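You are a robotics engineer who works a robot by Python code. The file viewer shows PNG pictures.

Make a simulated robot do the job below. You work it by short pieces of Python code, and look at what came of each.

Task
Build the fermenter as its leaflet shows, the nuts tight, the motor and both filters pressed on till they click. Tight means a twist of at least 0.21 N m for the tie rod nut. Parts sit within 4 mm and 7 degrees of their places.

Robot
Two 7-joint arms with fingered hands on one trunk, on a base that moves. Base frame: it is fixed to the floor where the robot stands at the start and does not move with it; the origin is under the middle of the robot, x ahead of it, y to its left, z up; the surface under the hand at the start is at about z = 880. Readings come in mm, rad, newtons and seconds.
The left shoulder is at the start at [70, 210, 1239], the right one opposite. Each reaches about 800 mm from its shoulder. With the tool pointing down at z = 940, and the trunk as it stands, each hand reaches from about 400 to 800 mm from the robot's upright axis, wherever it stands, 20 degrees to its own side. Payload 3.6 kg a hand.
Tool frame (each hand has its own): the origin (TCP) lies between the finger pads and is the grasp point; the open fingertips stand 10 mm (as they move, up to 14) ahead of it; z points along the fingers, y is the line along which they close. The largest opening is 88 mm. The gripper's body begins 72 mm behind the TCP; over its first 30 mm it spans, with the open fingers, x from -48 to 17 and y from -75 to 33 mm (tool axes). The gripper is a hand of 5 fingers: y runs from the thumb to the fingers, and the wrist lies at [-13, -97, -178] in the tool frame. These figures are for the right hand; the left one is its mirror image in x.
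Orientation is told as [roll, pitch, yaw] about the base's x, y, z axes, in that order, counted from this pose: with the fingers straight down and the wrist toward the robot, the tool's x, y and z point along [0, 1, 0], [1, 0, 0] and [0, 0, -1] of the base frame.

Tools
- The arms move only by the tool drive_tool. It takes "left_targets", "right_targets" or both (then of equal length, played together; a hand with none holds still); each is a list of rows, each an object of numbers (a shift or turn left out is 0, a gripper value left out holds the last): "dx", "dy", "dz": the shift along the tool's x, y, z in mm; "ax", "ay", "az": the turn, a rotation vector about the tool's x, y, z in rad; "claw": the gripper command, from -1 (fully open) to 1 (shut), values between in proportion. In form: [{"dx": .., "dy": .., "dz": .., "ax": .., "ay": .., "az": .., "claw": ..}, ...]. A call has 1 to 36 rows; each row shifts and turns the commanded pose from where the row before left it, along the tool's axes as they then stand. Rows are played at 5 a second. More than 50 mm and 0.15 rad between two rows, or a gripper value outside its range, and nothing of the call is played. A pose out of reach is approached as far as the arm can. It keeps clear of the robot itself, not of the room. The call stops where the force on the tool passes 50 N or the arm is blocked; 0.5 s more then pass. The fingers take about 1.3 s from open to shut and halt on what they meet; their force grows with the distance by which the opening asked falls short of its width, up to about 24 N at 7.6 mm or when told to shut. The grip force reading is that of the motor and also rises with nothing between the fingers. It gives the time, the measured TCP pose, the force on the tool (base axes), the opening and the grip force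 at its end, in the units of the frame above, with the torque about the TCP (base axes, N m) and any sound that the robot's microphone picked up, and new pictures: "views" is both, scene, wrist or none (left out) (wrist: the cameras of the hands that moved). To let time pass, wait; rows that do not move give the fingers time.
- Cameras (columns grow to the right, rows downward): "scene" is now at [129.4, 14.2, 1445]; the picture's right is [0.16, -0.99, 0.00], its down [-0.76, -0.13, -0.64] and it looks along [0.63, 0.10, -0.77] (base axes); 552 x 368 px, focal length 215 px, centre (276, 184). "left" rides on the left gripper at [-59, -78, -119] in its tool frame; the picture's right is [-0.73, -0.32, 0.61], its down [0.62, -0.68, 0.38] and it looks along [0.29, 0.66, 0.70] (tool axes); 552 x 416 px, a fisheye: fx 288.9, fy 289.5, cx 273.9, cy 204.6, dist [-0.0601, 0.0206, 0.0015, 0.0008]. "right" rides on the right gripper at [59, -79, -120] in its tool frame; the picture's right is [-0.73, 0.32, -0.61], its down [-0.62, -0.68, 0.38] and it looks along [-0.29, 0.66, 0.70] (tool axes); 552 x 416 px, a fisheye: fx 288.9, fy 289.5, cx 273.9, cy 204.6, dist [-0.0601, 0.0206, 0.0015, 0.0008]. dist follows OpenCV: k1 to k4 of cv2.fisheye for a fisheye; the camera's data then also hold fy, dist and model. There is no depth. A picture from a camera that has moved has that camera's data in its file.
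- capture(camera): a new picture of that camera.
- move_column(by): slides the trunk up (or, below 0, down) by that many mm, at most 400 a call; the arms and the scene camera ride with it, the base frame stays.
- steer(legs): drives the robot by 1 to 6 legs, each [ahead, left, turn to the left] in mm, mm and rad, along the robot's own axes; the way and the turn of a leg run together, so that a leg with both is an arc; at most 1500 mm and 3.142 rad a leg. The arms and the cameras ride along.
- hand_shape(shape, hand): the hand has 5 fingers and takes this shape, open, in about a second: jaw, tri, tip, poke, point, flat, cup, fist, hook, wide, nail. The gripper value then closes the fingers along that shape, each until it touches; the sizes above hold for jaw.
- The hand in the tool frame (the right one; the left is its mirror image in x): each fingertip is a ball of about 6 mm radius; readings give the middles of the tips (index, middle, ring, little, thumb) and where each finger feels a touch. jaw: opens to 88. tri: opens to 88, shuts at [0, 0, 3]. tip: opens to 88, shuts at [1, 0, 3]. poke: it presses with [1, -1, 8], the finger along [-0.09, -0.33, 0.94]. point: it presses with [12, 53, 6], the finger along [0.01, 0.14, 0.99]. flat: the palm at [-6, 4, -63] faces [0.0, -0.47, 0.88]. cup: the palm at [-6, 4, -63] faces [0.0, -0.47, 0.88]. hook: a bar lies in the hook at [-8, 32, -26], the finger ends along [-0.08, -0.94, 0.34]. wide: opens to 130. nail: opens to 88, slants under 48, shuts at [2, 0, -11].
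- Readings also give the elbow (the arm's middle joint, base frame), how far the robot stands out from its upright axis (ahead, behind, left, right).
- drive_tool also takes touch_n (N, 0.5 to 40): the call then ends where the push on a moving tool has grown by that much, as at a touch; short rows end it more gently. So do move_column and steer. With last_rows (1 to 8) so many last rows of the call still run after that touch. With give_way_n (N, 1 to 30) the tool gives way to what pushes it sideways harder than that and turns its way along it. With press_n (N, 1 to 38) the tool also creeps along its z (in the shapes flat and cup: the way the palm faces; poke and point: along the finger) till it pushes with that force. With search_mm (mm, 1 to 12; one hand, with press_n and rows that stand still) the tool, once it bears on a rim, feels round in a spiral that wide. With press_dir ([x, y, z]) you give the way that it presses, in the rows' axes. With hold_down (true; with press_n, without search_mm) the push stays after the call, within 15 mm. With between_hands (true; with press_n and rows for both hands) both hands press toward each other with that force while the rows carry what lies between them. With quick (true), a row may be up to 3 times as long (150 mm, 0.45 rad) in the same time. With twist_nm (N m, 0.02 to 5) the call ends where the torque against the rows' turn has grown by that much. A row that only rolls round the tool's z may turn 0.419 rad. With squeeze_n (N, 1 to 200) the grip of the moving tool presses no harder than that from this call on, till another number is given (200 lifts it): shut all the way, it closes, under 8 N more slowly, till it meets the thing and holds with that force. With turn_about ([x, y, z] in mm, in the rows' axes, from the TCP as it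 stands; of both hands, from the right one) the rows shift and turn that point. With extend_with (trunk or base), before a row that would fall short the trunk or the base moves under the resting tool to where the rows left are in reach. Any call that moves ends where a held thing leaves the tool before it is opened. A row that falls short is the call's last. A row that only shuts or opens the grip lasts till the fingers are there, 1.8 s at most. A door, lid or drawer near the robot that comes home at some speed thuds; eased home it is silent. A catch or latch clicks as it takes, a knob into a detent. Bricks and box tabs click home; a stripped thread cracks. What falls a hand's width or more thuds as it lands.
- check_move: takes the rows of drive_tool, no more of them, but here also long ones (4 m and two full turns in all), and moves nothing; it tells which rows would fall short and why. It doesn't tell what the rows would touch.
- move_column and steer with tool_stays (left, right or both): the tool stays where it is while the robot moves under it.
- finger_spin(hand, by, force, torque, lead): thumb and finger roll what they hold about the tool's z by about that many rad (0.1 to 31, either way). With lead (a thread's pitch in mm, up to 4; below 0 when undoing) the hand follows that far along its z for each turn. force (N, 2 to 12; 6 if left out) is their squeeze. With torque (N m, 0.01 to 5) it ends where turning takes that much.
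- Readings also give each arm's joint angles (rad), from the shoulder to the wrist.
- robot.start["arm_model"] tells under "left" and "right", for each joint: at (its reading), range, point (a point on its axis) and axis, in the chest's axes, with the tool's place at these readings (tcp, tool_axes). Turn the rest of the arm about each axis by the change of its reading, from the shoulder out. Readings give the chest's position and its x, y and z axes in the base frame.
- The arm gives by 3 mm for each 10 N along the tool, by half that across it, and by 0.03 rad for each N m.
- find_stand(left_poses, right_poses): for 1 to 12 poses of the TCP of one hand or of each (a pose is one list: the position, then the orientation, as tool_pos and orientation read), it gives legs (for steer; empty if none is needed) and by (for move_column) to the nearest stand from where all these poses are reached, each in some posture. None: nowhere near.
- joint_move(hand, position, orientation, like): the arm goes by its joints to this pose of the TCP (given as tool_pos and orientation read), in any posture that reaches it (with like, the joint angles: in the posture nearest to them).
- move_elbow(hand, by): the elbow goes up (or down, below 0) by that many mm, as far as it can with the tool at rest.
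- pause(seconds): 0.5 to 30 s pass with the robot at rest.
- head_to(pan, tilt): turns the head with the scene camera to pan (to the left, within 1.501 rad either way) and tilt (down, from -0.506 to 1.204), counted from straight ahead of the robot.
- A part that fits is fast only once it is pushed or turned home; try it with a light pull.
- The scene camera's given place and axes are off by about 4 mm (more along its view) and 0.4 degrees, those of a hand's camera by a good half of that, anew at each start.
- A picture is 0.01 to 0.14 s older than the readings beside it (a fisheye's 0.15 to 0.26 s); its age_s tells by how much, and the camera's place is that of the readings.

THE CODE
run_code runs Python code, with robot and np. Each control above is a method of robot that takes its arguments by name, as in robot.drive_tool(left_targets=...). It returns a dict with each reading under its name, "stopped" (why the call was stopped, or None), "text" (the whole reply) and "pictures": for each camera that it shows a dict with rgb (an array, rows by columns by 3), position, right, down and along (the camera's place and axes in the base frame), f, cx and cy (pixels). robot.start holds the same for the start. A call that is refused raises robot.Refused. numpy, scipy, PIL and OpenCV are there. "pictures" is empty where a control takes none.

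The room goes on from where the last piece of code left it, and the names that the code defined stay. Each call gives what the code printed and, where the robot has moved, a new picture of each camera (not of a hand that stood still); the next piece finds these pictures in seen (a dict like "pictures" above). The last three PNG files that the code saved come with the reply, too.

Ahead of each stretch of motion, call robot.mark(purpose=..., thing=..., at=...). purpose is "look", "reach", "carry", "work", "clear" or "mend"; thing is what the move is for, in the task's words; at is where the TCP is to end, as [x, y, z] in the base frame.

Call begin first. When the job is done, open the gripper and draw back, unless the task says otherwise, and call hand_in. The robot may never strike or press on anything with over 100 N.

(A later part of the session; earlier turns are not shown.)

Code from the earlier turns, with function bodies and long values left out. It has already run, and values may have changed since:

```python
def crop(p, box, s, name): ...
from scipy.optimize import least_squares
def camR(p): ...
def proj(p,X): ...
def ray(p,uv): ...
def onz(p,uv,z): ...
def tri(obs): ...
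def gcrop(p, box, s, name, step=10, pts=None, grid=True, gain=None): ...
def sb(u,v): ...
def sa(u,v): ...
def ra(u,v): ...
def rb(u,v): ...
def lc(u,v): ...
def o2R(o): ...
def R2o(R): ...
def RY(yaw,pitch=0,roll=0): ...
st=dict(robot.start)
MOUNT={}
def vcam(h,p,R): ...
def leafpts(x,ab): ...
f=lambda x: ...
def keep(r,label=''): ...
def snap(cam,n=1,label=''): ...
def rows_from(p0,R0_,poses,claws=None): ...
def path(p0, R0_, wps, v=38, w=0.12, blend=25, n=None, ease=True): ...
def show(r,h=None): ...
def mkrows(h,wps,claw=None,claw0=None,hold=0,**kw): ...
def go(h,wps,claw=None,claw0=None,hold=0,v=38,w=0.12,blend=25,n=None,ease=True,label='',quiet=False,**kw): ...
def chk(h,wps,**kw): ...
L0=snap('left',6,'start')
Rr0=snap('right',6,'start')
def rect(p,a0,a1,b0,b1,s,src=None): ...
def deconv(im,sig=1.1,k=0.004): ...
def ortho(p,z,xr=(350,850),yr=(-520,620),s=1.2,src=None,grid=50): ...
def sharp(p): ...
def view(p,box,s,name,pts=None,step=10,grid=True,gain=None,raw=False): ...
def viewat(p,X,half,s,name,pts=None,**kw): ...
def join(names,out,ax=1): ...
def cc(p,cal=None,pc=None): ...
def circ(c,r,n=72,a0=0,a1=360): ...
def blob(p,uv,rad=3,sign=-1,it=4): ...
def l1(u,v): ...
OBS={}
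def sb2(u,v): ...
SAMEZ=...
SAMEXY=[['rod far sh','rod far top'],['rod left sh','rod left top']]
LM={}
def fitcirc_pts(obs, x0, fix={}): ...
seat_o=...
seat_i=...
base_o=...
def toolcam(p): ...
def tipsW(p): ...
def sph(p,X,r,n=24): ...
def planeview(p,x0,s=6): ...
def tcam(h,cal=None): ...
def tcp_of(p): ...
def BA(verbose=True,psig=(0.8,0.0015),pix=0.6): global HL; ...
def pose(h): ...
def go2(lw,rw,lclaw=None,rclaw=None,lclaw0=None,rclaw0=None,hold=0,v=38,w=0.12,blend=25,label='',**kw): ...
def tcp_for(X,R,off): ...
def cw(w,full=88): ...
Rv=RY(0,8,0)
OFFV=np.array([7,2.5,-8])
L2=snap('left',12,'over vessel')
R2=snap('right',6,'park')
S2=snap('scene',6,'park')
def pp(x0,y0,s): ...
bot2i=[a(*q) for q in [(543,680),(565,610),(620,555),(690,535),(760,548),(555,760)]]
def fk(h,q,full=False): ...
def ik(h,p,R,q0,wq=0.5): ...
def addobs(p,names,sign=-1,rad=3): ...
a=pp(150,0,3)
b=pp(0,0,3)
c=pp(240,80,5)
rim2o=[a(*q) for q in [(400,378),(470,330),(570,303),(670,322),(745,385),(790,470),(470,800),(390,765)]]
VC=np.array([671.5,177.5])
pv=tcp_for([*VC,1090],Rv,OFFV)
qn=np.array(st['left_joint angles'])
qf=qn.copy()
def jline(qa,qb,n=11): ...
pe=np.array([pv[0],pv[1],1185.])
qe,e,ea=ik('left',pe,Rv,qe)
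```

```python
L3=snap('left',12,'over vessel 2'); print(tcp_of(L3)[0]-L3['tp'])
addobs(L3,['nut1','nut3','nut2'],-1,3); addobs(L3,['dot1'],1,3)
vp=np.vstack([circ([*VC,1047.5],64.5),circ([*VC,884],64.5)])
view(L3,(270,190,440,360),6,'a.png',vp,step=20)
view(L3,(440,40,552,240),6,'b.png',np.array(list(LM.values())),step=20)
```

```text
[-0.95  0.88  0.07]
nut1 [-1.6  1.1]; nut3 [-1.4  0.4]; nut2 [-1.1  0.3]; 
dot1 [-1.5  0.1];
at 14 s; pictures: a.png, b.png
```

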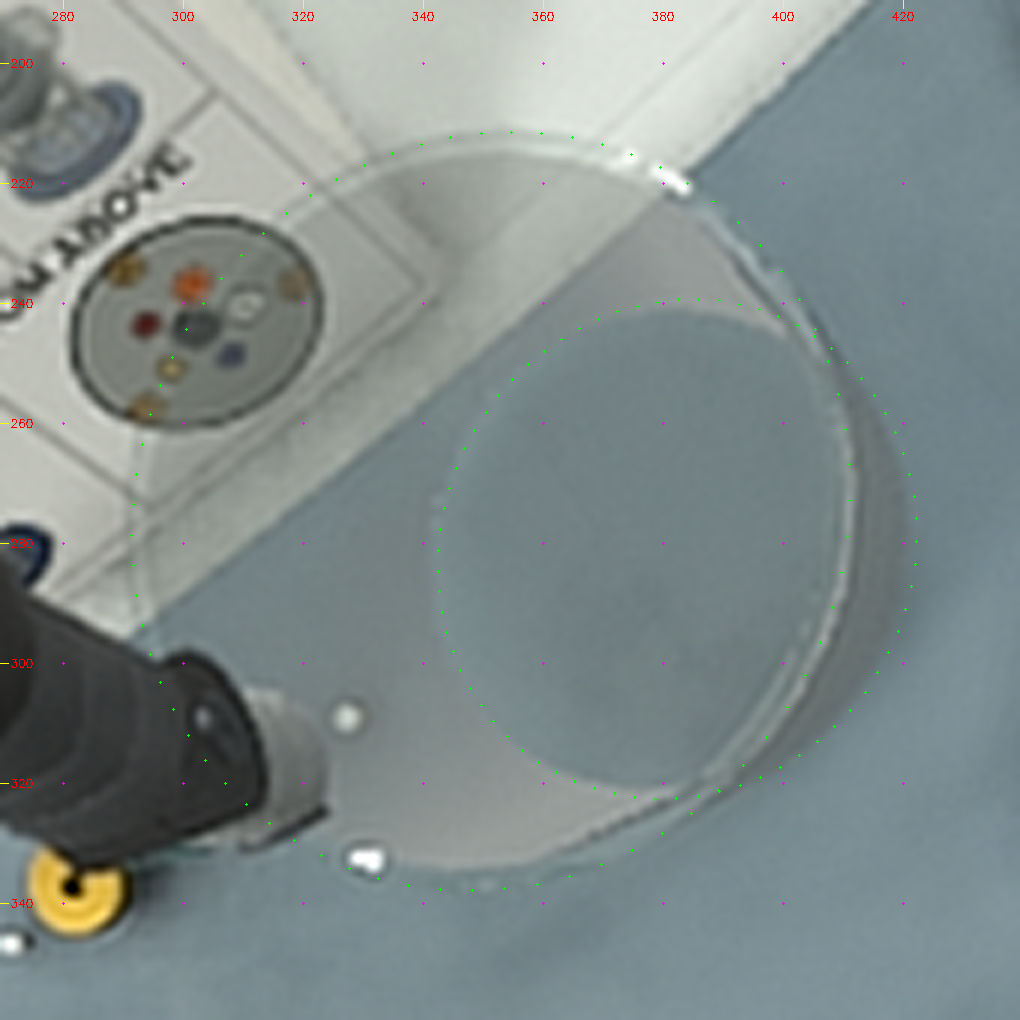

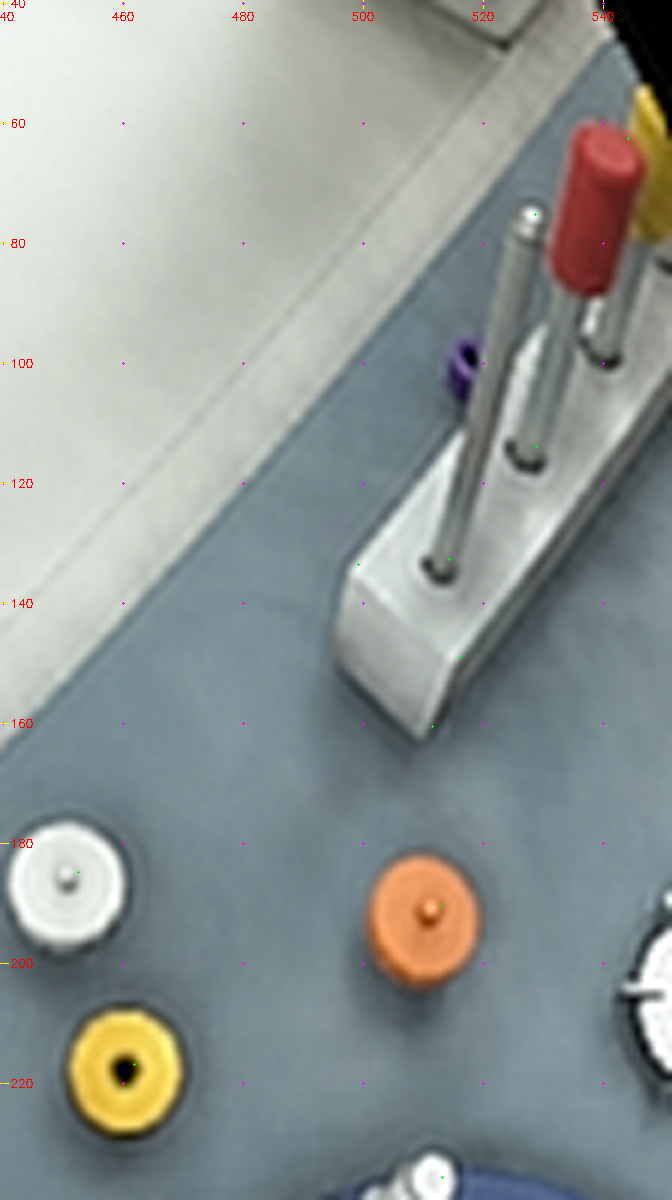

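```python
a=pp(440,40,6)
for k,q in dict(white=(67,877),orange=(431,909)).items(): OBS[k].append((L3,a(*q)))
OBS['shaft top'].append((L3,a(529,217))); OBS['red top'].append((L3,a(607,152))); OBS['shaft hole'].append((L3,a(441,566))); OBS['red hole'].append((L3,a(527,454))); OBS['rod far top'].append((L3,a(433,1175)))
robot.mark(purpose='reach',thing='glass vessel',at=[round(pv[0]),round(pv[1]),1016])
r=go('left',[((pv[0],pv[1],1066),Rv)],quiet=True)
r=go('left',[((pv[0],pv[1],1016),Rv)],v=12,touch_n=4)
def rel(h,rows,label='',quiet=False,**kw):
    r=keep(robot.drive_tool(**{h+'_targets':rows},**kw),label)
    if not quiet: show(r,h)
    return r
def grip(h,c,n=1,**kw):
    r=rel(h,[dict(claw=float(c))]*n,**kw); print('   tips',st[h+'_fingertips'],[l for l in r['text'].split('\n') if 'touch' in l or 'feel' in l]); return r
if r['stopped'] is None:
    r=rel('left',[dict(claw=cw(w,130)) for w in (78,86,92,98,104,104)]); print(r['text'])
```

```text
left pos [668.9, 168.8, 1016.1] ori [0.2 8.  0.5] F [0.2, -0.1, 0.3] T [-0.02, 0.04, 0.0] w 67.2 gf 0.0
t 17.9 stopped: None ["left joints allow a turn about the tool's z of: [1.047, -1.047]"]
left pos [667.7, 169.9, 1015.5] ori [0.3 7.8 0.5] F [-1.9, -0.4, 0.3] T [-0.01, -0.05, 0.03] w 97.0 gf 5.4
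t 26.7 stopped: None ["left joints allow a turn about the tool's z of: [1.047, -1.047]"]
time: 26.7
left_tool_pos: [667.7, 169.9, 1015.5]
left_orientation: [0.005, 0.137, 0.009]
left_force: [-1.9, -0.4, 0.3]
left_mean force: [-2.34, -0.5, -0.45]
left_wrist_torque: [-0.01, -0.05, 0.03]
left_grip_width: 97.0
left_gripper_force: 5.4
left_shape: wide
left_fingertips: [[-5.0, 57.7, -2.0], [9.4, 53.5, 1.1], [23.8, 58.0, -4.4], [36.4, 53.5, -20.3], [2.2, -48.2, 0.6]]
left_touch: [-, [8.6, 63.0, -38.4], -, -, [-1.6, -54.2, 5.8]]
left_joint angles: [1.829, 0.449, -2.169, 1.213, 1.581, -0.834, 0.838]
left_elbow: [351.7, 321.5, 1296.9]
right_tool_pos: [599.2, -174.7, 1184.6]
right_orientation: [0.005, -0.004, 0.788]
right_force: [-0.1, 0.2, -0.7]
right_mean force: [-0.01, -0.01, 0.02]
right_wrist_torque: [0.01, 0.01, 0.02]
right_grip_width: 87.7
right_gripper_force: 0.1
right_shape: jaw
right_fingertips: [[4.5, 49.8, 2.4], [-8.6, 50.2, 2.0], [-22.6, 50.2, -0.7], [-35.8, 48.0, -15.4], [-0.4, -49.7, 1.0]]
right_joint angles: [2.066, 0.771, -1.934, 1.468, 2.032, -0.962, -0.182]
right_elbow: [287.0, -401.5, 1344.5]
left joints allow a turn about the tool's z of: [1.047, -1.047]
trunk travel left (down, up): [-775.0, 165.0]
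robot x, y, heading: [0.5, -2.8, 0.004]
stands out: [740.0, 267.0, 400.0, 479.0]
chest position: [3.3, 0.0, 1240.4]
chest axes: [[1.0, 0.0, -0.0032], [0.0, 1.0, 0.0003], [0.0032, -0.0003, 1.0]]
head pan, tilt: [0.164, 0.871]
at 27 s; pictures: scene, left
```

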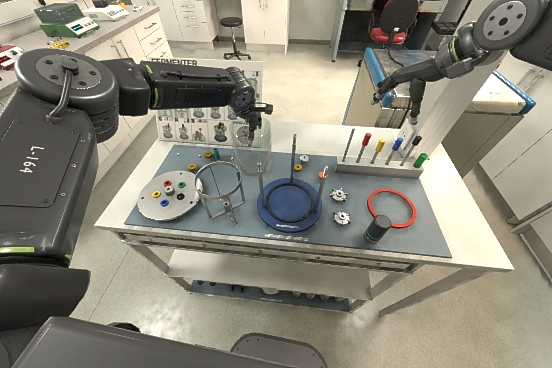

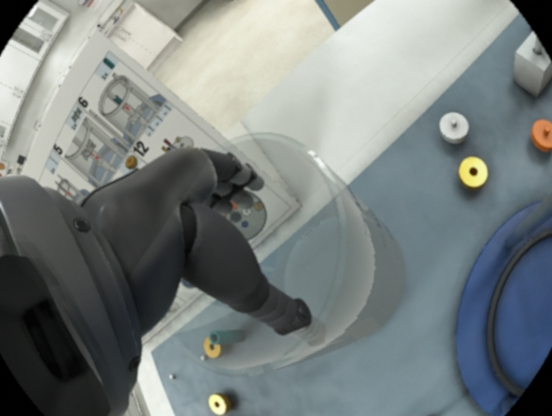

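```python
robot.mark(purpose='reach',thing='glass vessel',at=[668,170,1006])
Rv=RY(0,-2,0)
p,R=pose('left')
r=go('left',[(tcp_for([*VC,1006],Rv,[8,3,0]),Rv)],claw=cw(88,130),w=0.06,v=8)
r=grip('left',cw(118,130))
```

```text
left pos [669.9, 169.6, 1015.4] ori [-0.2  6.9  0.5] F [0.3, -0.3, 0.4] T [0.0, -0.01, -0.02] w 81.7 gf 0.1
t 27.6 stopped: stopped in row 3 (left hand): the held thing left the tool; the commanded pose is now the measured one ["left joints allow a turn about the tool's z of: [1.047, -1.047]", 'stopped in row 3 (left hand): the held thing left the tool; the commanded pose is now the measured one']
left pos [669.1, 169.0, 1015.6] ori [-0.1  6.8  0.6] F [-3.2, 1.4, 1.7] T [0.06, -0.12, 0.05] w 112.0 gf 1.4
t 29.8 stopped: None ["left joints allow a turn about the tool's z of: [1.047, -1.047]"]
   tips [[-5.7, 59.8, -4.6], [8.7, 57.3, -2.6], [22.3, 62.8, -8.8], [35.6, 56.8, -22.8], [3.7, -44.8, 0.9]] ['left_touch: [[-8.1, 65.5, -8.2], [9.6, 68.9, -17.5], [23.2, 67.4, -22.5], [39.2, 63.3, -22.6], [1.3, -52.0, 0.8]]']
at 30 s; pictures: scene, left
```

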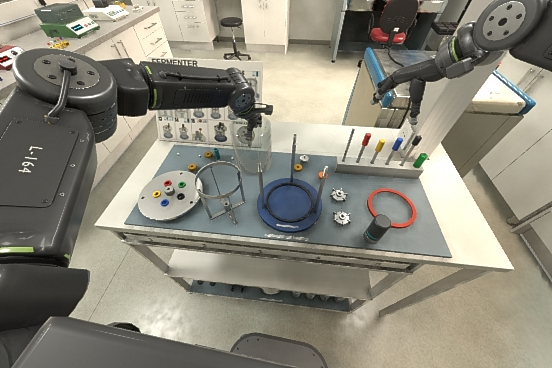

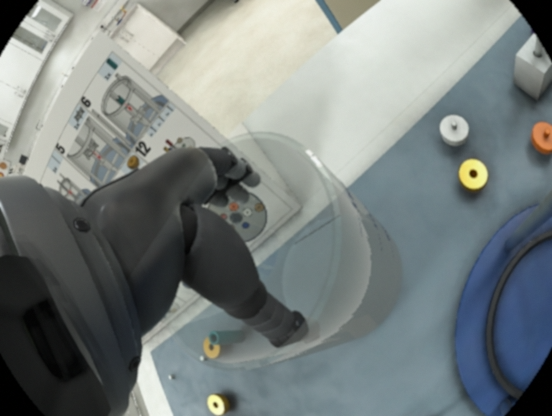

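```python
robot.mark(purpose='carry',thing='glass vessel',at=[510,26,1028])
p,R=pose('left')
r=go('left',[(p+[0,0,22],R)],v=7,hold=3); print(r['left_mean force'],r['left_touch'],r['left_fingertips'])
L4=snap('left',12,'vessel lifted'); R4=snap('right',6,'vessel lifted'); S4=snap('scene',6,'vessel lifted')
view(L4,(170,100,440,400),4,'a.png',step=20)
view(S4,(210,100,290,190),9,'b1.png'); view(R4,(110,0,250,150),6,'b2.png'); join(['b1.png','b2.png'],'b.png')
```

```text
left pos [669.5, 168.0, 1037.3] ori [-0.2  6.8  0.3] F [0.4, 0.2, -5.3] T [-0.01, -0.15, 0.03] w 115.5 gf 0.4
t 31.7 stopped: None ["left joints allow a turn about the tool's z of: [1.222, -1.047]"]
[0.48, 0.65, -4.92] [[-7.6, 67.1, -9.0], [8.6, 69.8, -17.1], [25.2, 68.8, -10.0], None, [-2.0, -52.7, 1.4]] [[-4.5, 60.6, -6.1], [9.1, 58.1, -4.1], [22.0, 62.8, -8.3], [36.8, 61.5, -26.4], [1.3, -45.9, 1.1]]
at 32 s; pictures: scene, left, a.png, b.png
```

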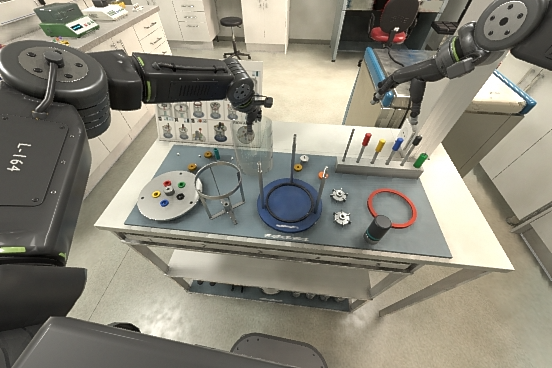

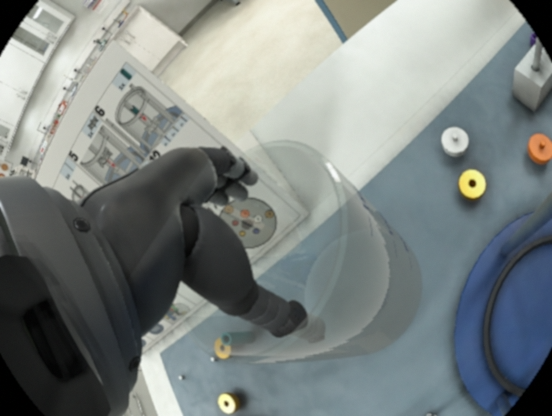

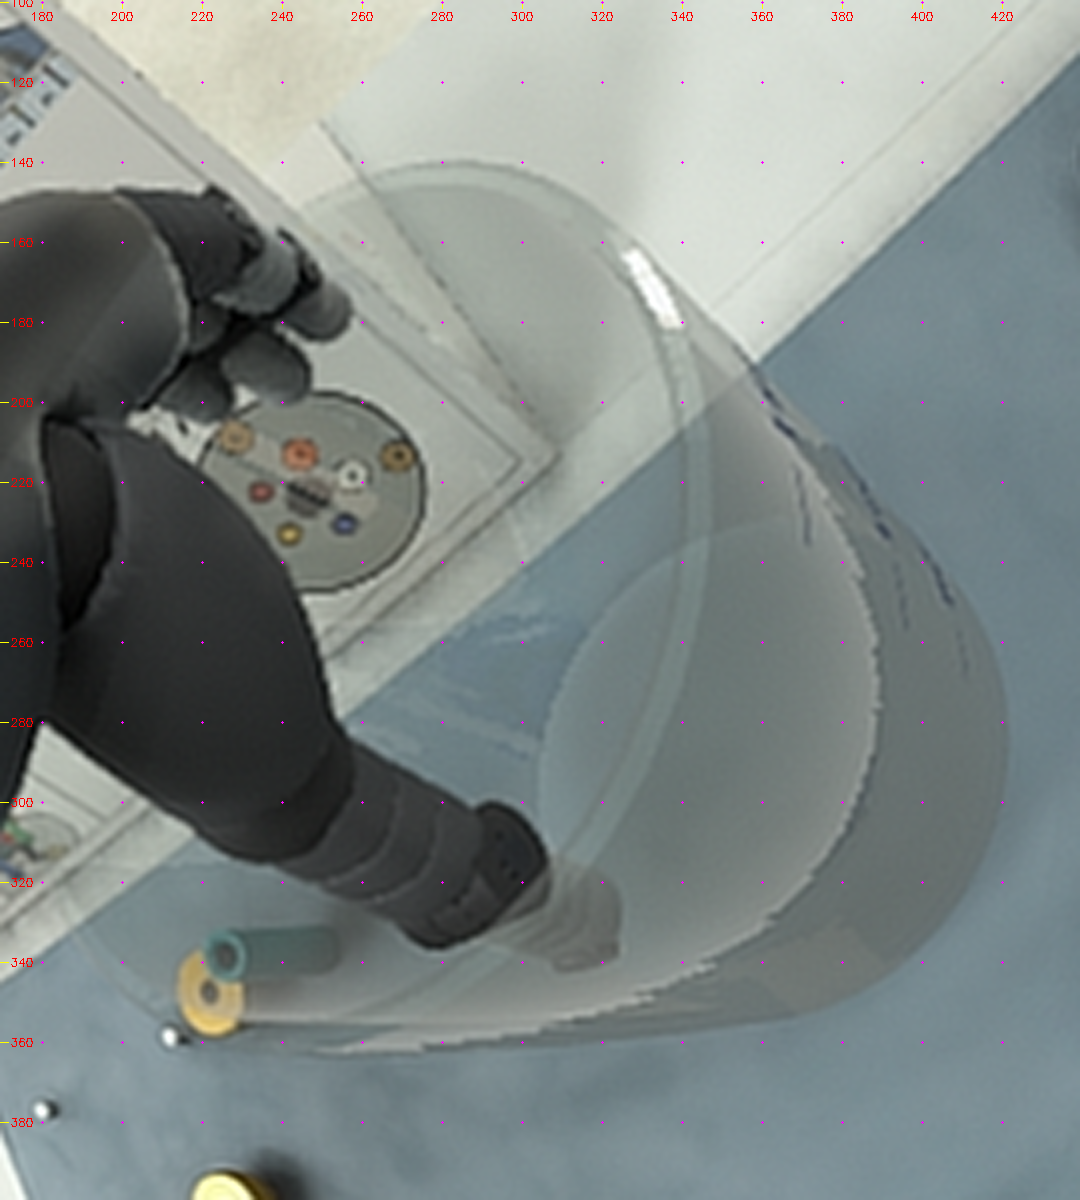

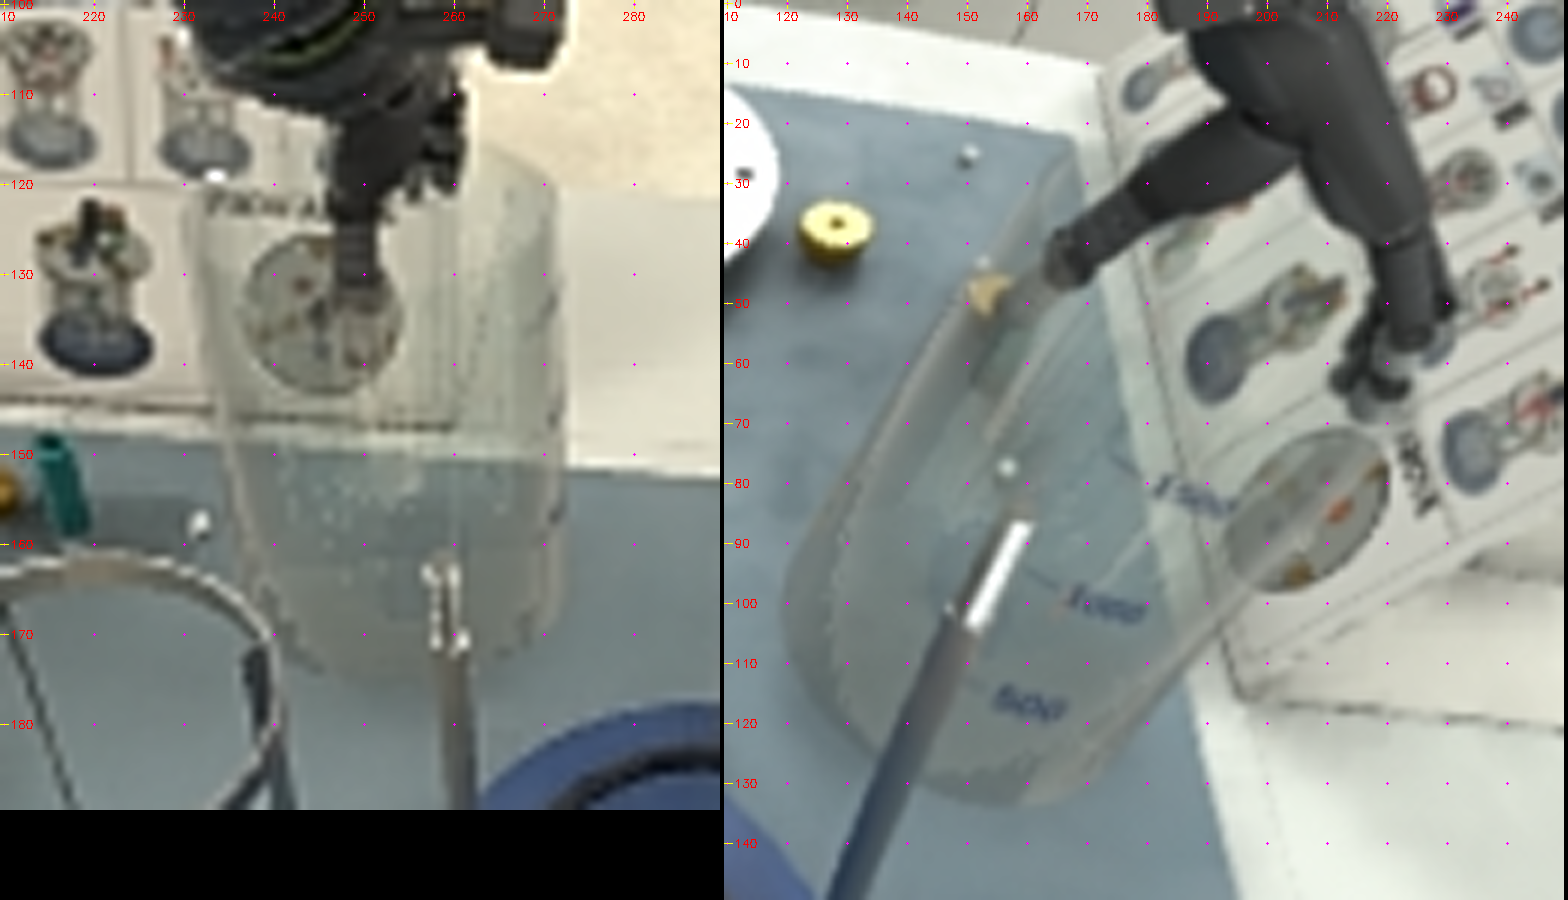

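```python
def frame_from_axis(n):
    n=np.array(n,float); n/=np.linalg.norm(n); a=np.cross([0,1,0],n); a/=np.linalg.norm(a); return np.array([a,np.cross(n,a),n]).T
def circ3(c,n,r,m=72):
    F=frame_from_axis(n); return np.array(c)+circ([0,0,0],r,m)@F.T
def fitcyl(obs,x0,prior=None):
    # obs: (pic, uvs, h below top, radius); x = top centre xyz, axis tilt nx, ny
    rs=[(cc(p),np.array([ray(cc(p),uv) for uv in uvs]),h,r) for p,uvs,h,r in obs]
    def f(x):
        n=np.array([x[3],x[4],1.]); n/=np.linalg.norm(n); out=[]
        for c,d,h,r in rs:
            C=x[:3]-n*h; o=c['position']; t=((C-o)@n)/(d@n); q=o+d*t[:,None]
            out.append((np.linalg.norm(q-C,axis=1)-r)*c['f']/t)
        if prior is not None: out.append(prior(x))
        return np.concatenate(out)
    r=least_squares(f,np.array(x0,float),loss='soft_l1',f_scale=.7,x_scale=[1,1,1,.01,.01]); return r.x,r.fun
a=pp(170,100,4); b=lambda u,v: pp(110,0,6)(u-724,v); c=pp(210,100,9)
ro=[a(*q) for q in [(310,203),(380,170),(450,160),(530,172),(600,215),(690,350),(711,450),(708,570),(680,710),(630,815),(590,868)]]
ri=[a(*q) for q in [(380,193),(450,184),(530,198),(600,245),(660,350),(683,450),(682,570),(655,700),(610,800),(565,858)]]
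bi=[a(*q) for q in [(539,790),(550,700),(595,615),(660,555),(730,528)]]
bo=[a(*q) for q in [(985,640),(1008,740),(995,840),(940,935),(860,995)]]
boR=[b(*q) for q in [(780,610),(800,680),(860,745),(940,790),(1020,805),(1090,785)]]
boS=[c(*q) for q in [(300,663),(380,683),(470,675),(540,640)]]
x,e=fitcyl([(L4,ro,0,65),(L4,ri,0,61.5),(L4,bi,160,61.5),(L4,bo,164,65),(R4,boR,164,65),(S4,boS,164,65)],[675,177,1065,0,0]); print(x,np.degrees(x[3:]),e.round(1))
print('bottom centre',x[:3]-164*np.r_[x[3:],1]/np.linalg.norm(np.r_[x[3:],1]))
```

```text
[ 679.01  182.66 1056.75    0.14    0.03] [8.09 1.7 ] [-2.1 -0.1 -0.   0.2 -0.4 -0.1 -0.3 -0.9  0.2 -0.6 -2.2 -1.9 -1.   0.4  1.1  0.3  0.3  0.4  1.2  1.  -1.  -0.7  0.9  1.6  1.9  0.7  0.2  0.7  1.9  2.1  1.3
 -0.7 -1.8 -3.2 -2.8 -1.4  0.1 -2.1 -2.1 -1.2 -0.1]
bottom centre [656.08 177.85 894.43]
at 32 s; pictures: none, as the robot has not moved
```

```python
robot.mark(purpose='mend',thing='glass vessel (spread hold slips; set it down, regrip by the rim)',at=[651,168,1018])
p,R=pose('left')
r=go('left',[((651,167,1018),R)],v=6,hold=2); print(r['left_mean force'],r['left_touch'])
r=grip('left',cw(60,130))
L5=snap('left',12,'vessel down'); 
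VC=np.array([657,177.])
vp=np.vstack([circ([*VC,1047.5],65),circ([*VC,884],65)])
view(L5,(170,100,440,400),4,'a.png',vp,step=20)
```

```text
left pos [650.7, 168.8, 1025.7] ori [0.2 5.1 0.4] F [-2.1, 0.5, 12.8] T [0.37, -0.82, 0.02] w 115.6 gf 0.1
t 33.3 stopped: None ["left joints allow a turn about the tool's z of: [1.222, -1.222]"]
[-2.48, 0.49, 13.15] [[-8.1, 68.3, -8.8], [8.2, 69.2, -17.9], [24.7, 67.6, -23.0], [37.5, 64.5, -27.6], [-0.8, -51.6, 4.9]]
left pos [654.9, 168.2, 1027.2] ori [0.9 4.5 0.4] F [1.1, 1.0, 0.5] T [-0.02, -0.01, -0.02] w 34.0 gf 5.1
t 34.4 stopped: stopped in row 1 (left hand): the held thing left the tool; the commanded pose is now the measured one ["left joints allow a turn about the tool's z of: [1.396, -1.222]", 'stopped in row 1 (left hand): the held thing left the tool; the commanded pose is now the measured one']
   tips [[-4.2, 25.5, 3.3], [8.9, 31.6, 3.4], [22.6, 38.0, -1.0], [36.9, 60.1, -24.7], [-0.6, -21.4, 3.8]] ['left_touch: [-, -, -, [36.0, 54.6, -25.1], -]']
at 35 s; pictures: scene, left, a.png
```

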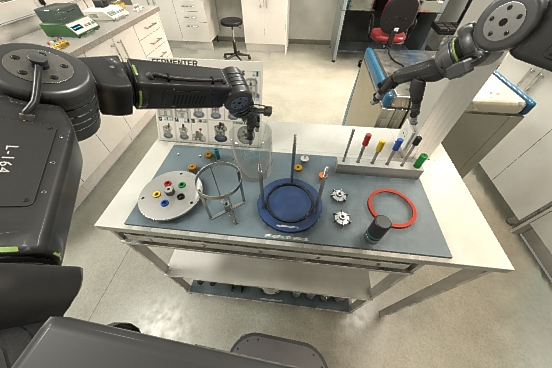

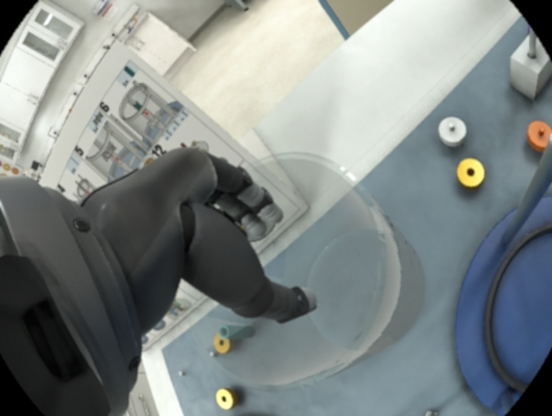

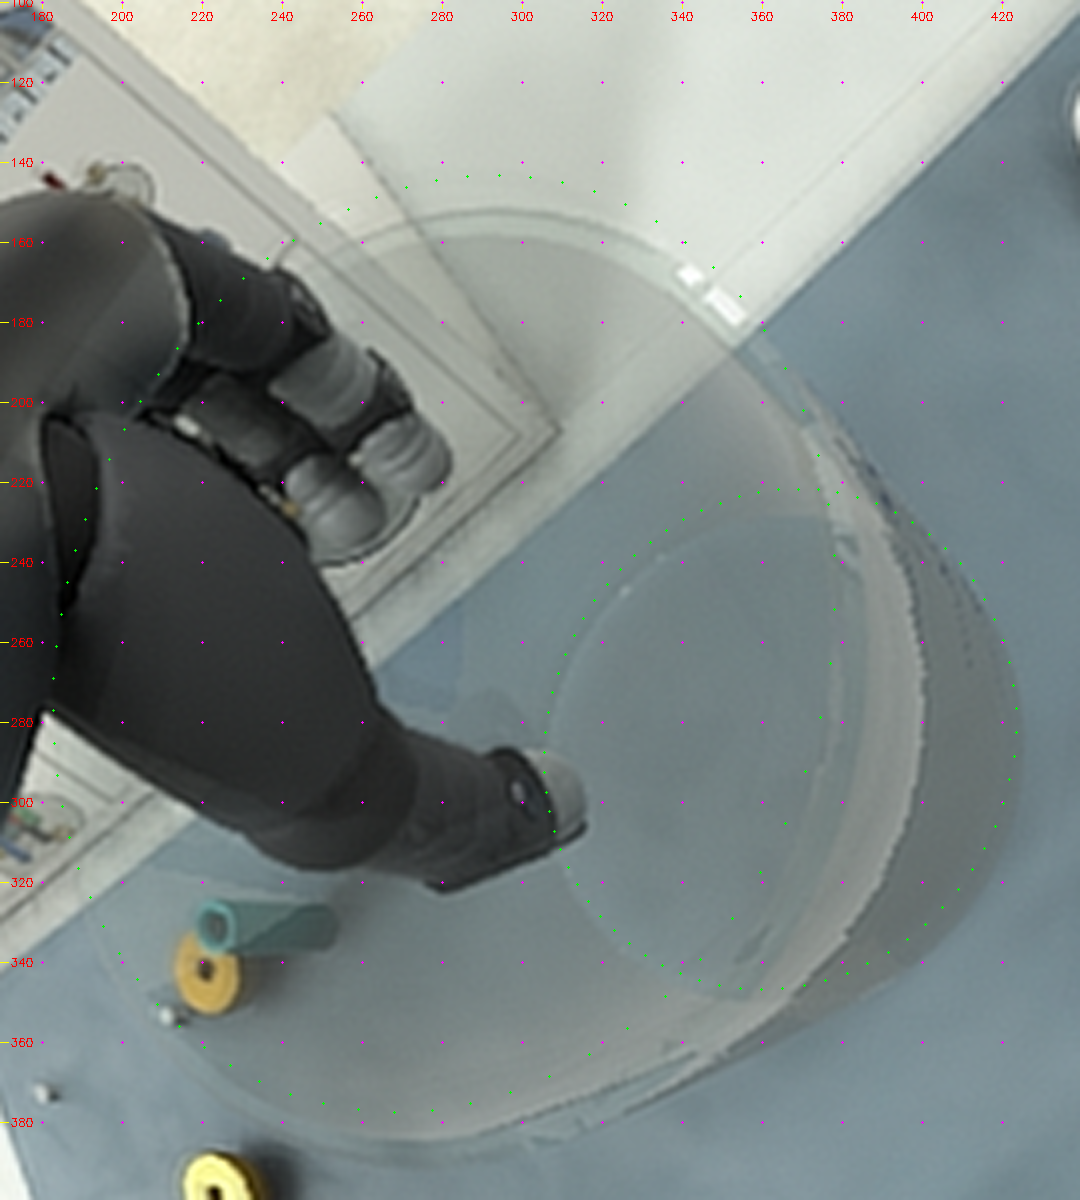

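```python
addobs(L5,['nut1','nut2','teal'],-1,4); addobs(L5,['dot1'],1,3.5)
BA(verbose=False)
a=pp(170,100,4)
ro=[a(*q) for q in [(380,226),(440,212),(500,208),(570,216),(640,240),(200,1080),(280,1130),(400,1162),(480,1160),(580,1135)]]
bi=[a(*q) for q in [(552,750),(570,665),(625,592),(700,537),(780,516)]]
bo=[a(*q) for q in [(1000,630),(1022,740),(1005,850),(950,940),(880,992)]]
x,e=fitcyl([(L5,ro,0,65),(L5,bi,160,61.8),(L5,bo,164,65)],[651,177,1047,0,0],lambda x:x[3:]/.002); print(x,e.round(1))
VC=x[:2].copy()
def circum(P):
    P=np.array(P)[:,:2]; A=2*(P[1:]-P[0]); c=np.linalg.solve(A,(P[1:]**2).sum(1)-(P[0]**2).sum()); return c,np.linalg.norm(P[0]-c)
RODS=[LM[k] for k in('rod far top','rod left top','rod right top')]; C0,rr=circum(RODS); print(C0,rr,RODS)
for nm,o,z in(('seat o',seat_o,900),('seat i',seat_i,900),('base',base_o,894)): print(nm,fitcirc_pts([(Rr0,o)],[514,34,z,60],{2:z}))
def pinch(cen,az,z,pitch,rad=63.3,lat=0):
    R=RY(az-180,pitch); p=np.array([cen[0]+rad*np.cos(np.radians(az)),cen[1]+rad*np.sin(np.radians(az)),z]); return p-R@np.array([lat,0,3]),R
def simpath(h,wps,q=None,pr=True,start=None):
    q=np.array(st[h+'_joint angles']) if q is None else q; p,R=pose(h) if start is None else start
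    for w in wps:
        for pp_,RR in path(p,R,[w],v=50,w=.2,ease=False): q,e,ea=ik(h,pp_,RR,q)
        p,R=w
        if pr: print(np.round(p),q.round(2),round(e,1),round(ea,3),'elbow',fk(h,q,True)[2][3].round(0),'cam',(p+R@MOUNT[h][0]).round(0))
    return q
simpath('left',[(pose('left')[0]+[0,0,60],pose('left')[1]),pinch(VC,125,1090,-38),pinch(VC,125,1020,-38),pinch(VC,125,1240,-38),pinch(C0,168,1245,-38),pinch(C0,168,1031,-38)])
```

```text
nut1 [-1.8 -1.2]; nut2 [-1.2 -0.5]; teal [-1.8 -1. ]; 
dot1 [-1.3 -1.1]; 
[ 649.23  177.92 1047.17   -0.     -0.  ] [ 0.7  0.  -0.4 -0.5 -0.3 -0.8 -1.  -0.2  0.7  2.5  0.6  2.3  1.   1.1  0.9  0.4 -0.8  0.3  1.4  1.5 -1.  -0. ]
[514.21  32.69] 83.37206149625082 [array([ 597.44,   37.63, 1092.18]), array([ 481.07,  109.19, 1092.46]), array([ 490.22,  -47.16, 1092.41])]
seat o (array([517.76,  33.47, 900.  ,  74.6 ]), np.float64(0.5371492712730624))
seat i (array([515.67,  33.69, 900.  ,  66.93]), np.float64(0.5899667395292217))
base (array([516.2 ,  32.88, 894.  , 101.17]), np.float64(0.4366412835885952))
[ 655.  168. 1087.] [ 1.95  0.53 -2.09  1.36  1.51 -0.95  0.9 ] 0.0 0.0 elbow [ 336.  341. 1328.] cam [ 586.  107. 1212.]
[ 612.  231. 1092.] [ 1.16  1.07 -1.19  1.46  2.52 -0.65 -1.23] 0.0 0.0 elbow [ 233.  466. 1181.] cam [ 486.  308. 1138.]
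[ 612.  231. 1022.] [ 0.99  1.01 -1.13  1.38  2.59 -0.64 -1.43] 0.0 0.0 elbow [ 234.  455. 1148.] cam [ 486.  308. 1068.]
[ 612.  231. 1242.] [ 1.52  1.07 -1.23  1.45  2.35 -0.8  -0.84] 0.0 0.0 elbow [ 245.  465. 1241.] cam [ 486.  308. 1288.]
[ 450.   46. 1247.] [ 2.23  0.69 -1.8   2.5   0.7  -1.41  1.8 ] 0.0 0.0 elbow [ 278.  383. 1390.] cam [ 306.   17. 1293.]
[ 450.   46. 1033.] [ 2.12  0.23 -2.57  2.43  0.1  -1.41  2.54] 10.1 0.104 elbow [ 343.  264. 1375.] cam [ 306.   17. 1079.]
at 35 s; pictures: none, as the robot has not moved
```

```python
for az0,az1,pit in ((115,85,-38),(115,80,-35),(130,170,-30)):
    print(az0,az1,pit)
    simpath('left',[(pose('left')[0]+[0,0,60],pose('left')[1]),pinch(VC,az0,1090,pit),pinch(VC,az0,1020,pit),pinch(VC,az0,1240,pit),pinch(C0,az1,1245,pit),pinch(C0,az1,1031,pit)])
wps=[(pose('left')[0]+[0,0,60],pose('left')[1]),pinch(VC,115,1090,-38),pinch(VC,115,1020,-38),pinch(VC,115,1240,-38),pinch(C0,85,1245,-38),pinch(C0,85,1031,-38)]
p,R=pose('left'); r=robot.check_move(left_targets=rows_from(p,R,wps)); print(r['text'][:600])
```

```text
115 85 -38
[ 655.  168. 1087.] [ 1.95  0.53 -2.09  1.36  1.51 -0.95  0.9 ] 0.0 0.0 elbow [ 336.  341. 1328.] cam [ 586.  107. 1212.]
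[ 622.  237. 1092.] [ 1.2   0.95 -1.17  1.2   2.58 -0.96 -1.37] 0.0 0.0 elbow [ 264.  443. 1178.] cam [ 511.  335. 1138.]
[ 622.  237. 1022.] [ 1.07  0.89 -1.15  1.1   2.62 -0.96 -1.54] 0.0 0.0 elbow [ 266.  430. 1147.] cam [ 511.  335. 1068.]
[ 622.  237. 1242.] [ 1.52  0.94 -1.19  1.18  2.48 -1.07 -1.05] 0.0 0.0 elbow [ 275.  441. 1241.] cam [ 511.  335. 1288.]
[ 520.   98. 1247.] [ 1.5   0.81 -1.17  1.43  2.6  -1.2  -1.08] 0.0 0.0 elbow [ 304.  412. 1235.] cam [ 473.  238. 1293.]
[ 520.   98. 1033.] [ 1.1   0.79 -1.23  1.38  2.56 -1.11 -1.51] 0.0 0.0 elbow [ 286.  408. 1142.] cam [ 473.  238. 1079.]
115 80 -35
[ 655.  168. 1087.] [ 1.95  0.53 -2.09  1.36  1.51 -0.95  0.9 ] 0.0 0.0 elbow [ 336.  341. 1328.] cam [ 586.  107. 1212.]
[ 622.  237. 1092.] [ 1.25  0.95 -1.23  1.2   2.55 -0.95 -1.33] 0.0 0.0 elbow [ 266.  443. 1186.] cam [ 512.  332. 1145.]
[ 622.  237. 1022.] [ 1.12  0.89 -1.21  1.11  2.59 -0.94 -1.49] 0.0 0.0 elbow [ 268.  432. 1155.] cam [ 512.  332. 1075.]
[ 622.  237. 1242.] [ 1.57  0.93 -1.24  1.17  2.45 -1.09 -1.02] 0.0 0.0 elbow [ 278.  439. 1250.] cam [ 512.  332. 1295.]
[ 526.   97. 1247.] [ 1.55  0.73 -1.2   1.3   2.6  -1.34 -1.13] 0.0 0.0 elbow [ 319.  394. 1245.] cam [ 490.  238. 1300.]
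[ 526.   97. 1033.] [ 1.17  0.73 -1.27  1.28  2.54 -1.23 -1.53] 0.0 0.0 elbow [ 304.  392. 1151.] cam [ 490.  238. 1086.]
130 170 -30
[ 655.  168. 1087.] [ 1.95  0.53 -2.09  1.36  1.51 -0.95  0.9 ] 0.0 0.0 elbow [ 336.  341. 1328.] cam [ 586.  107. 1212.]
[ 608.  228. 1093.] [ 1.39  1.11 -1.45  1.57  2.3  -0.53 -0.91] 0.0 0.0 elbow [ 233.  471. 1214.] cam [ 480.  287. 1157.]
[ 608.  228. 1023.] [ 1.19  1.07 -1.39  1.51  2.39 -0.48 -1.12] 0.0 0.0 elbow [ 235.  464. 1181.] cam [ 480.  287. 1087.]
[ 608.  228. 1243.] [ 1.72  1.07 -1.44  1.51  2.19 -0.78 -0.59] 0.0 0.0 elbow [ 242.  465. 1269.] cam [ 480.  287. 1307.]
[ 450.   44. 1248.] [ 2.22  0.67 -1.72  2.41  0.92 -1.41  1.71] 0.0 0.0 elbow [ 281.  376. 1393.] cam [ 314.    8. 1312.]
[ 450.   44. 1034.] [ 2.19  0.08 -2.57  2.43  0.3  -1.41  2.66] 0.5 0.004 elbow [ 337.  217. 1396.] cam [ 314.    8. 1098.]
every row is in reach
left fingertips at the last pose, as now bent (base frame): [[511.0, 69.0, 1052.0], [526.0, 71.0, 1048.0], [539.0, 70.0, 1053.0], [557.0, 68.0, 1075.0], [521.0, 124.0, 1008.0]]
at 35 s; pictures: scene
```

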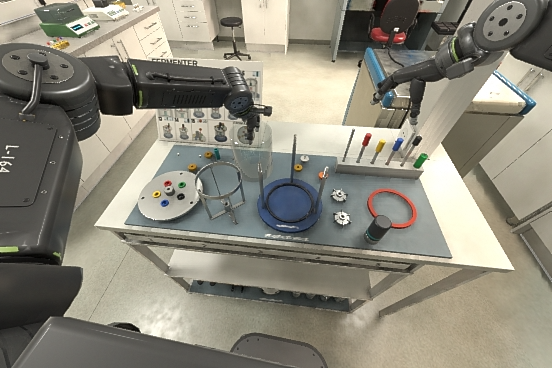

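```python
pg,Rg=pinch(VC,115,1021,-38,lat=4)
robot.mark(purpose='reach',thing='glass vessel',at=pg.round().tolist())
p,R=pose('left')
r=go('left',[(p+[3,1,25],R),(p+[3,1,62],R),(pg+[0,0,85],Rg)],claw=cw(58,130),v=25,w=0.13,blend=12)
print(st['left_fingertips'],st['left_joint angles'])
L6=snap('left',12,'pre pinch')
vp=np.vstack([circ([*VC,1047.5],65),circ([*VC,884],65)])
view(L6,(150,150,552,416),3,'a.png',vp,step=20)
```

```text
left pos [616.6, 236.5, 1106.5] ori [ -0.4 -38.1 -64.8] F [0.0, 0.2, 0.2] T [0.01, -0.04, -0.02] w 59.3 gf 0.0
t 38.6 stopped: None ["left joints allow a turn about the tool's z of: [0.524, -0.698]"]
[[-4.4, 35.4, 3.9], [9.3, 34.9, 3.4], [22.8, 35.4, -0.3], [35.6, 37.5, -11.3], [-0.1, -34.5, 3.0]] [1.216, 0.976, -1.159, 1.251, 2.566, -0.948, -1.318]
at 39 s; pictures: scene, left, a.png
```

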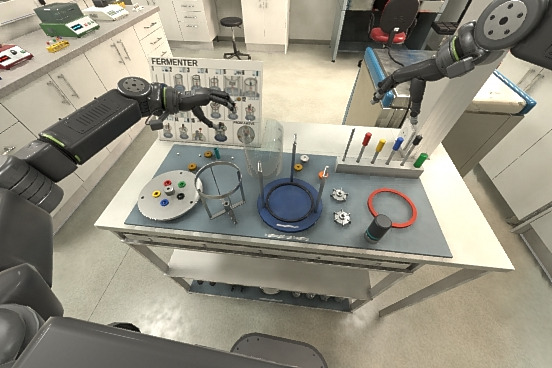

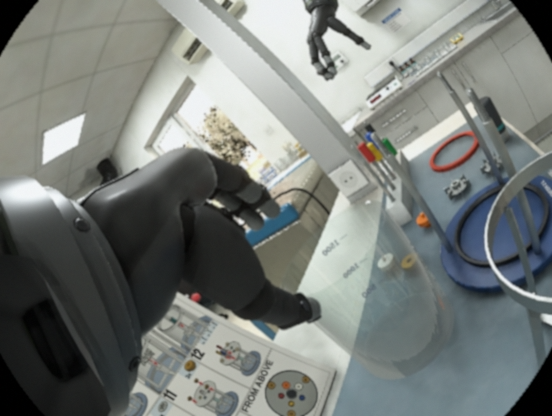

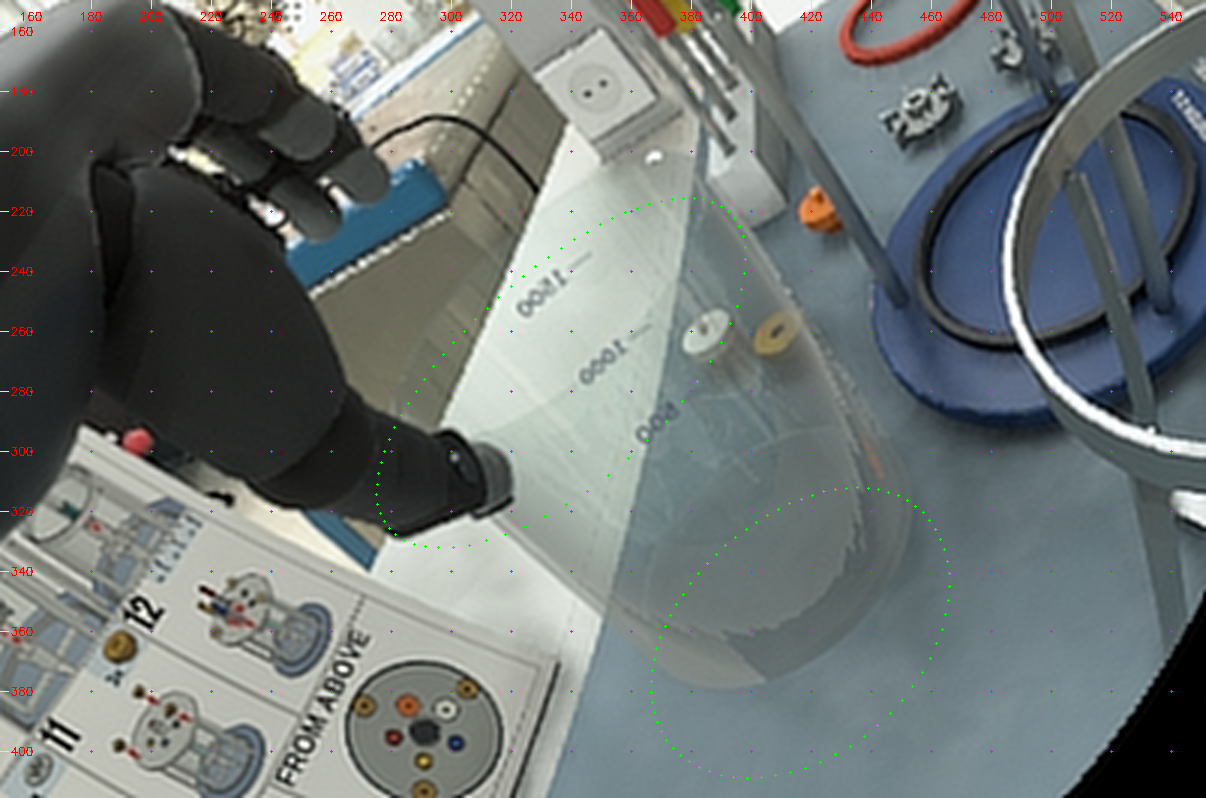

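```python
R6=snap('right',6,'pre pinch'); S6=snap('scene',6,'pre pinch')
addobs(L6,['nut1'],-1,3); 
a=pp(150,150,3)
bo=[a(*q) for q in [(905,470),(908,540),(870,610),(810,662),(740,688),(680,682)]]
bi=[a(*q) for q in [(650,575),(675,505),(740,450),(810,428)]]
x,e=fitcyl([(L6,bi,160,61.8),(L6,bo,164,65)],[660,130,1047,0,0],lambda x:np.r_[x[3:]/.002,(x[2]-1047.3)/.3]); print(x,e.round(1))
VC=x[:2].copy(); vp=np.vstack([circ([*VC,1047.3],65),circ([*VC,883.5],65)])
view(L6,(270,180,470,400),4,'a.png',vp,step=20)
view(S6,(225,100,305,190),9,'b1.png',vp); view(R6,(110,20,250,170),6,'b2.png',vp); join(['b1.png','b2.png'],'b.png')
```

```text
nut1 [-0.2 -2.7]; 
[ 666.19  136.94 1047.35   -0.      0.  ] [-0.5  5.1  3.6  0.6  0.2  0.4 -0.   0.2  0.8  1.7 -0.1  0.2  0.2]
at 39 s; pictures: a.png, b.png
```

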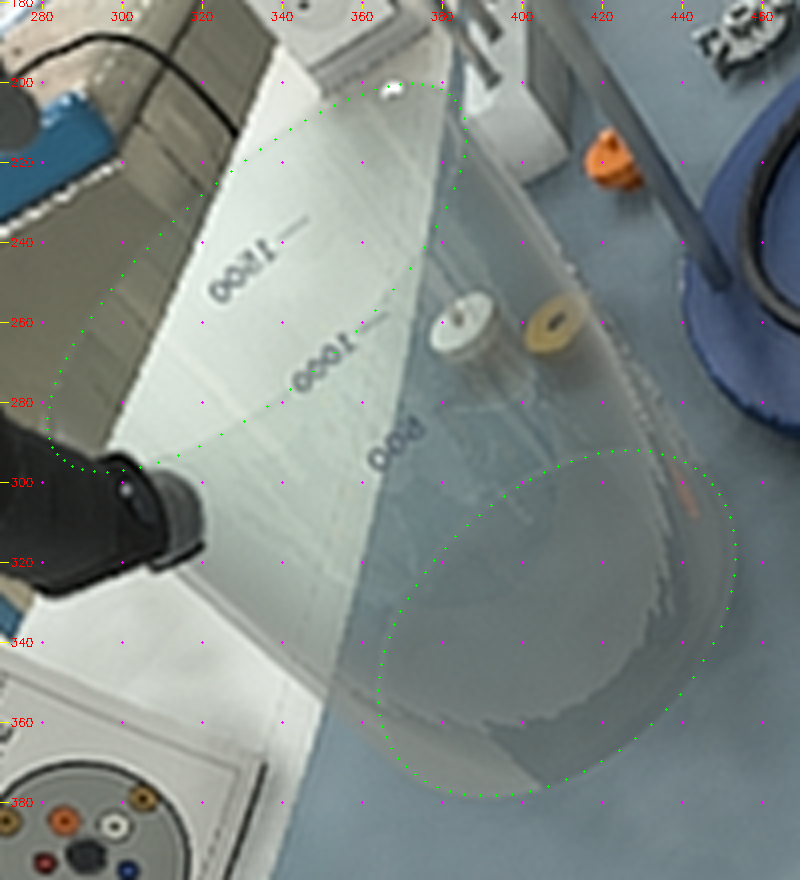

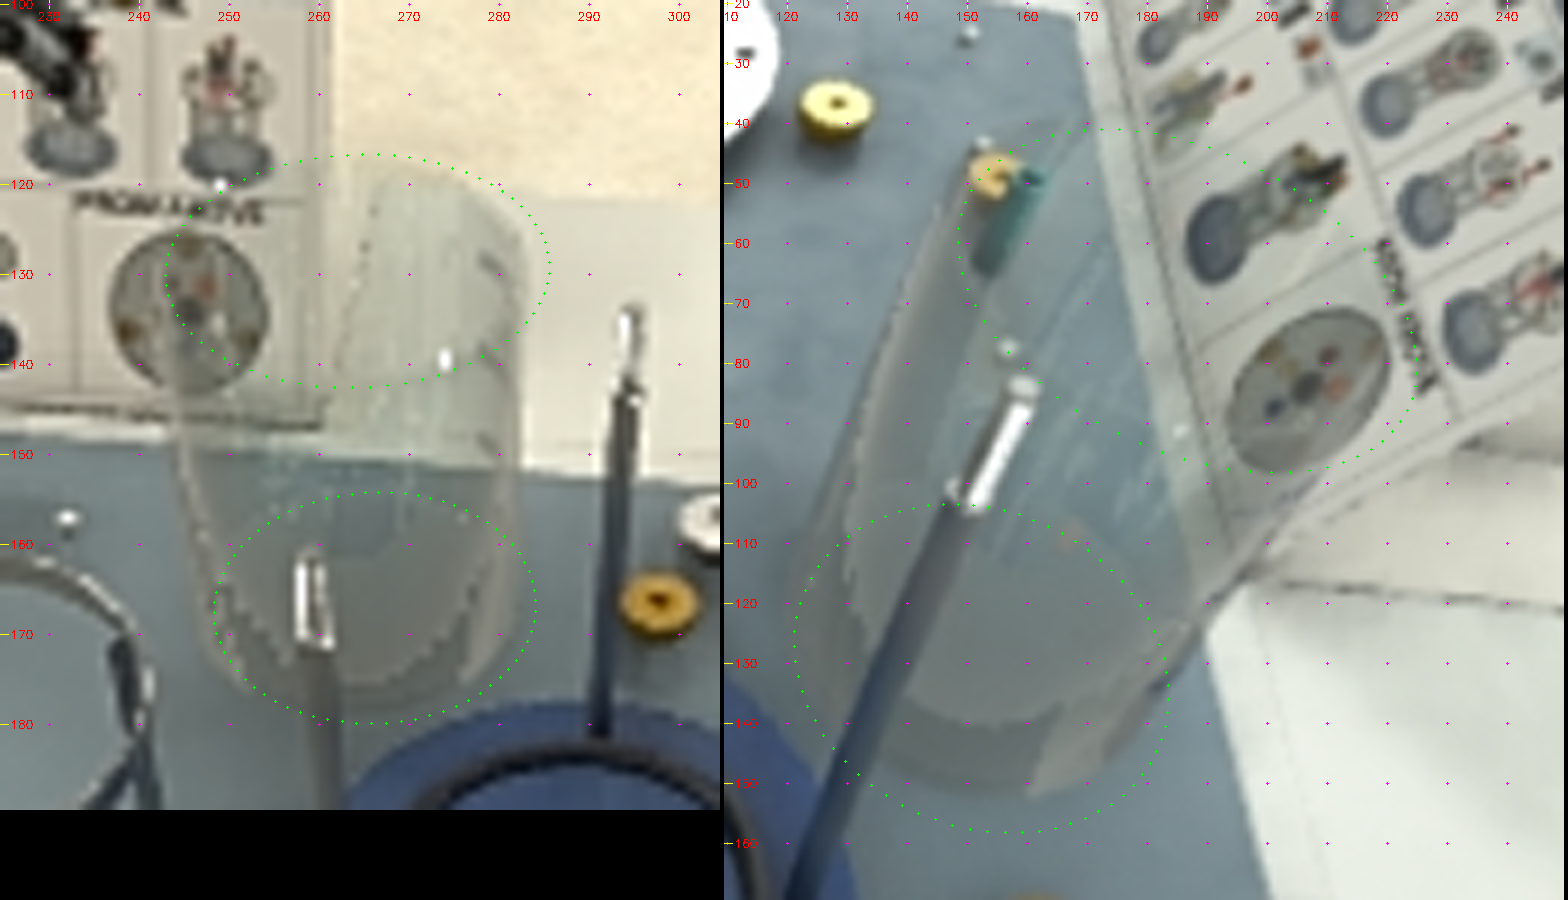

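```python
view(L6,(340,50,552,300),5,'a.png',np.array(list(LM.values())),step=20)
```

```text
at 39 s; pictures: a.png
```

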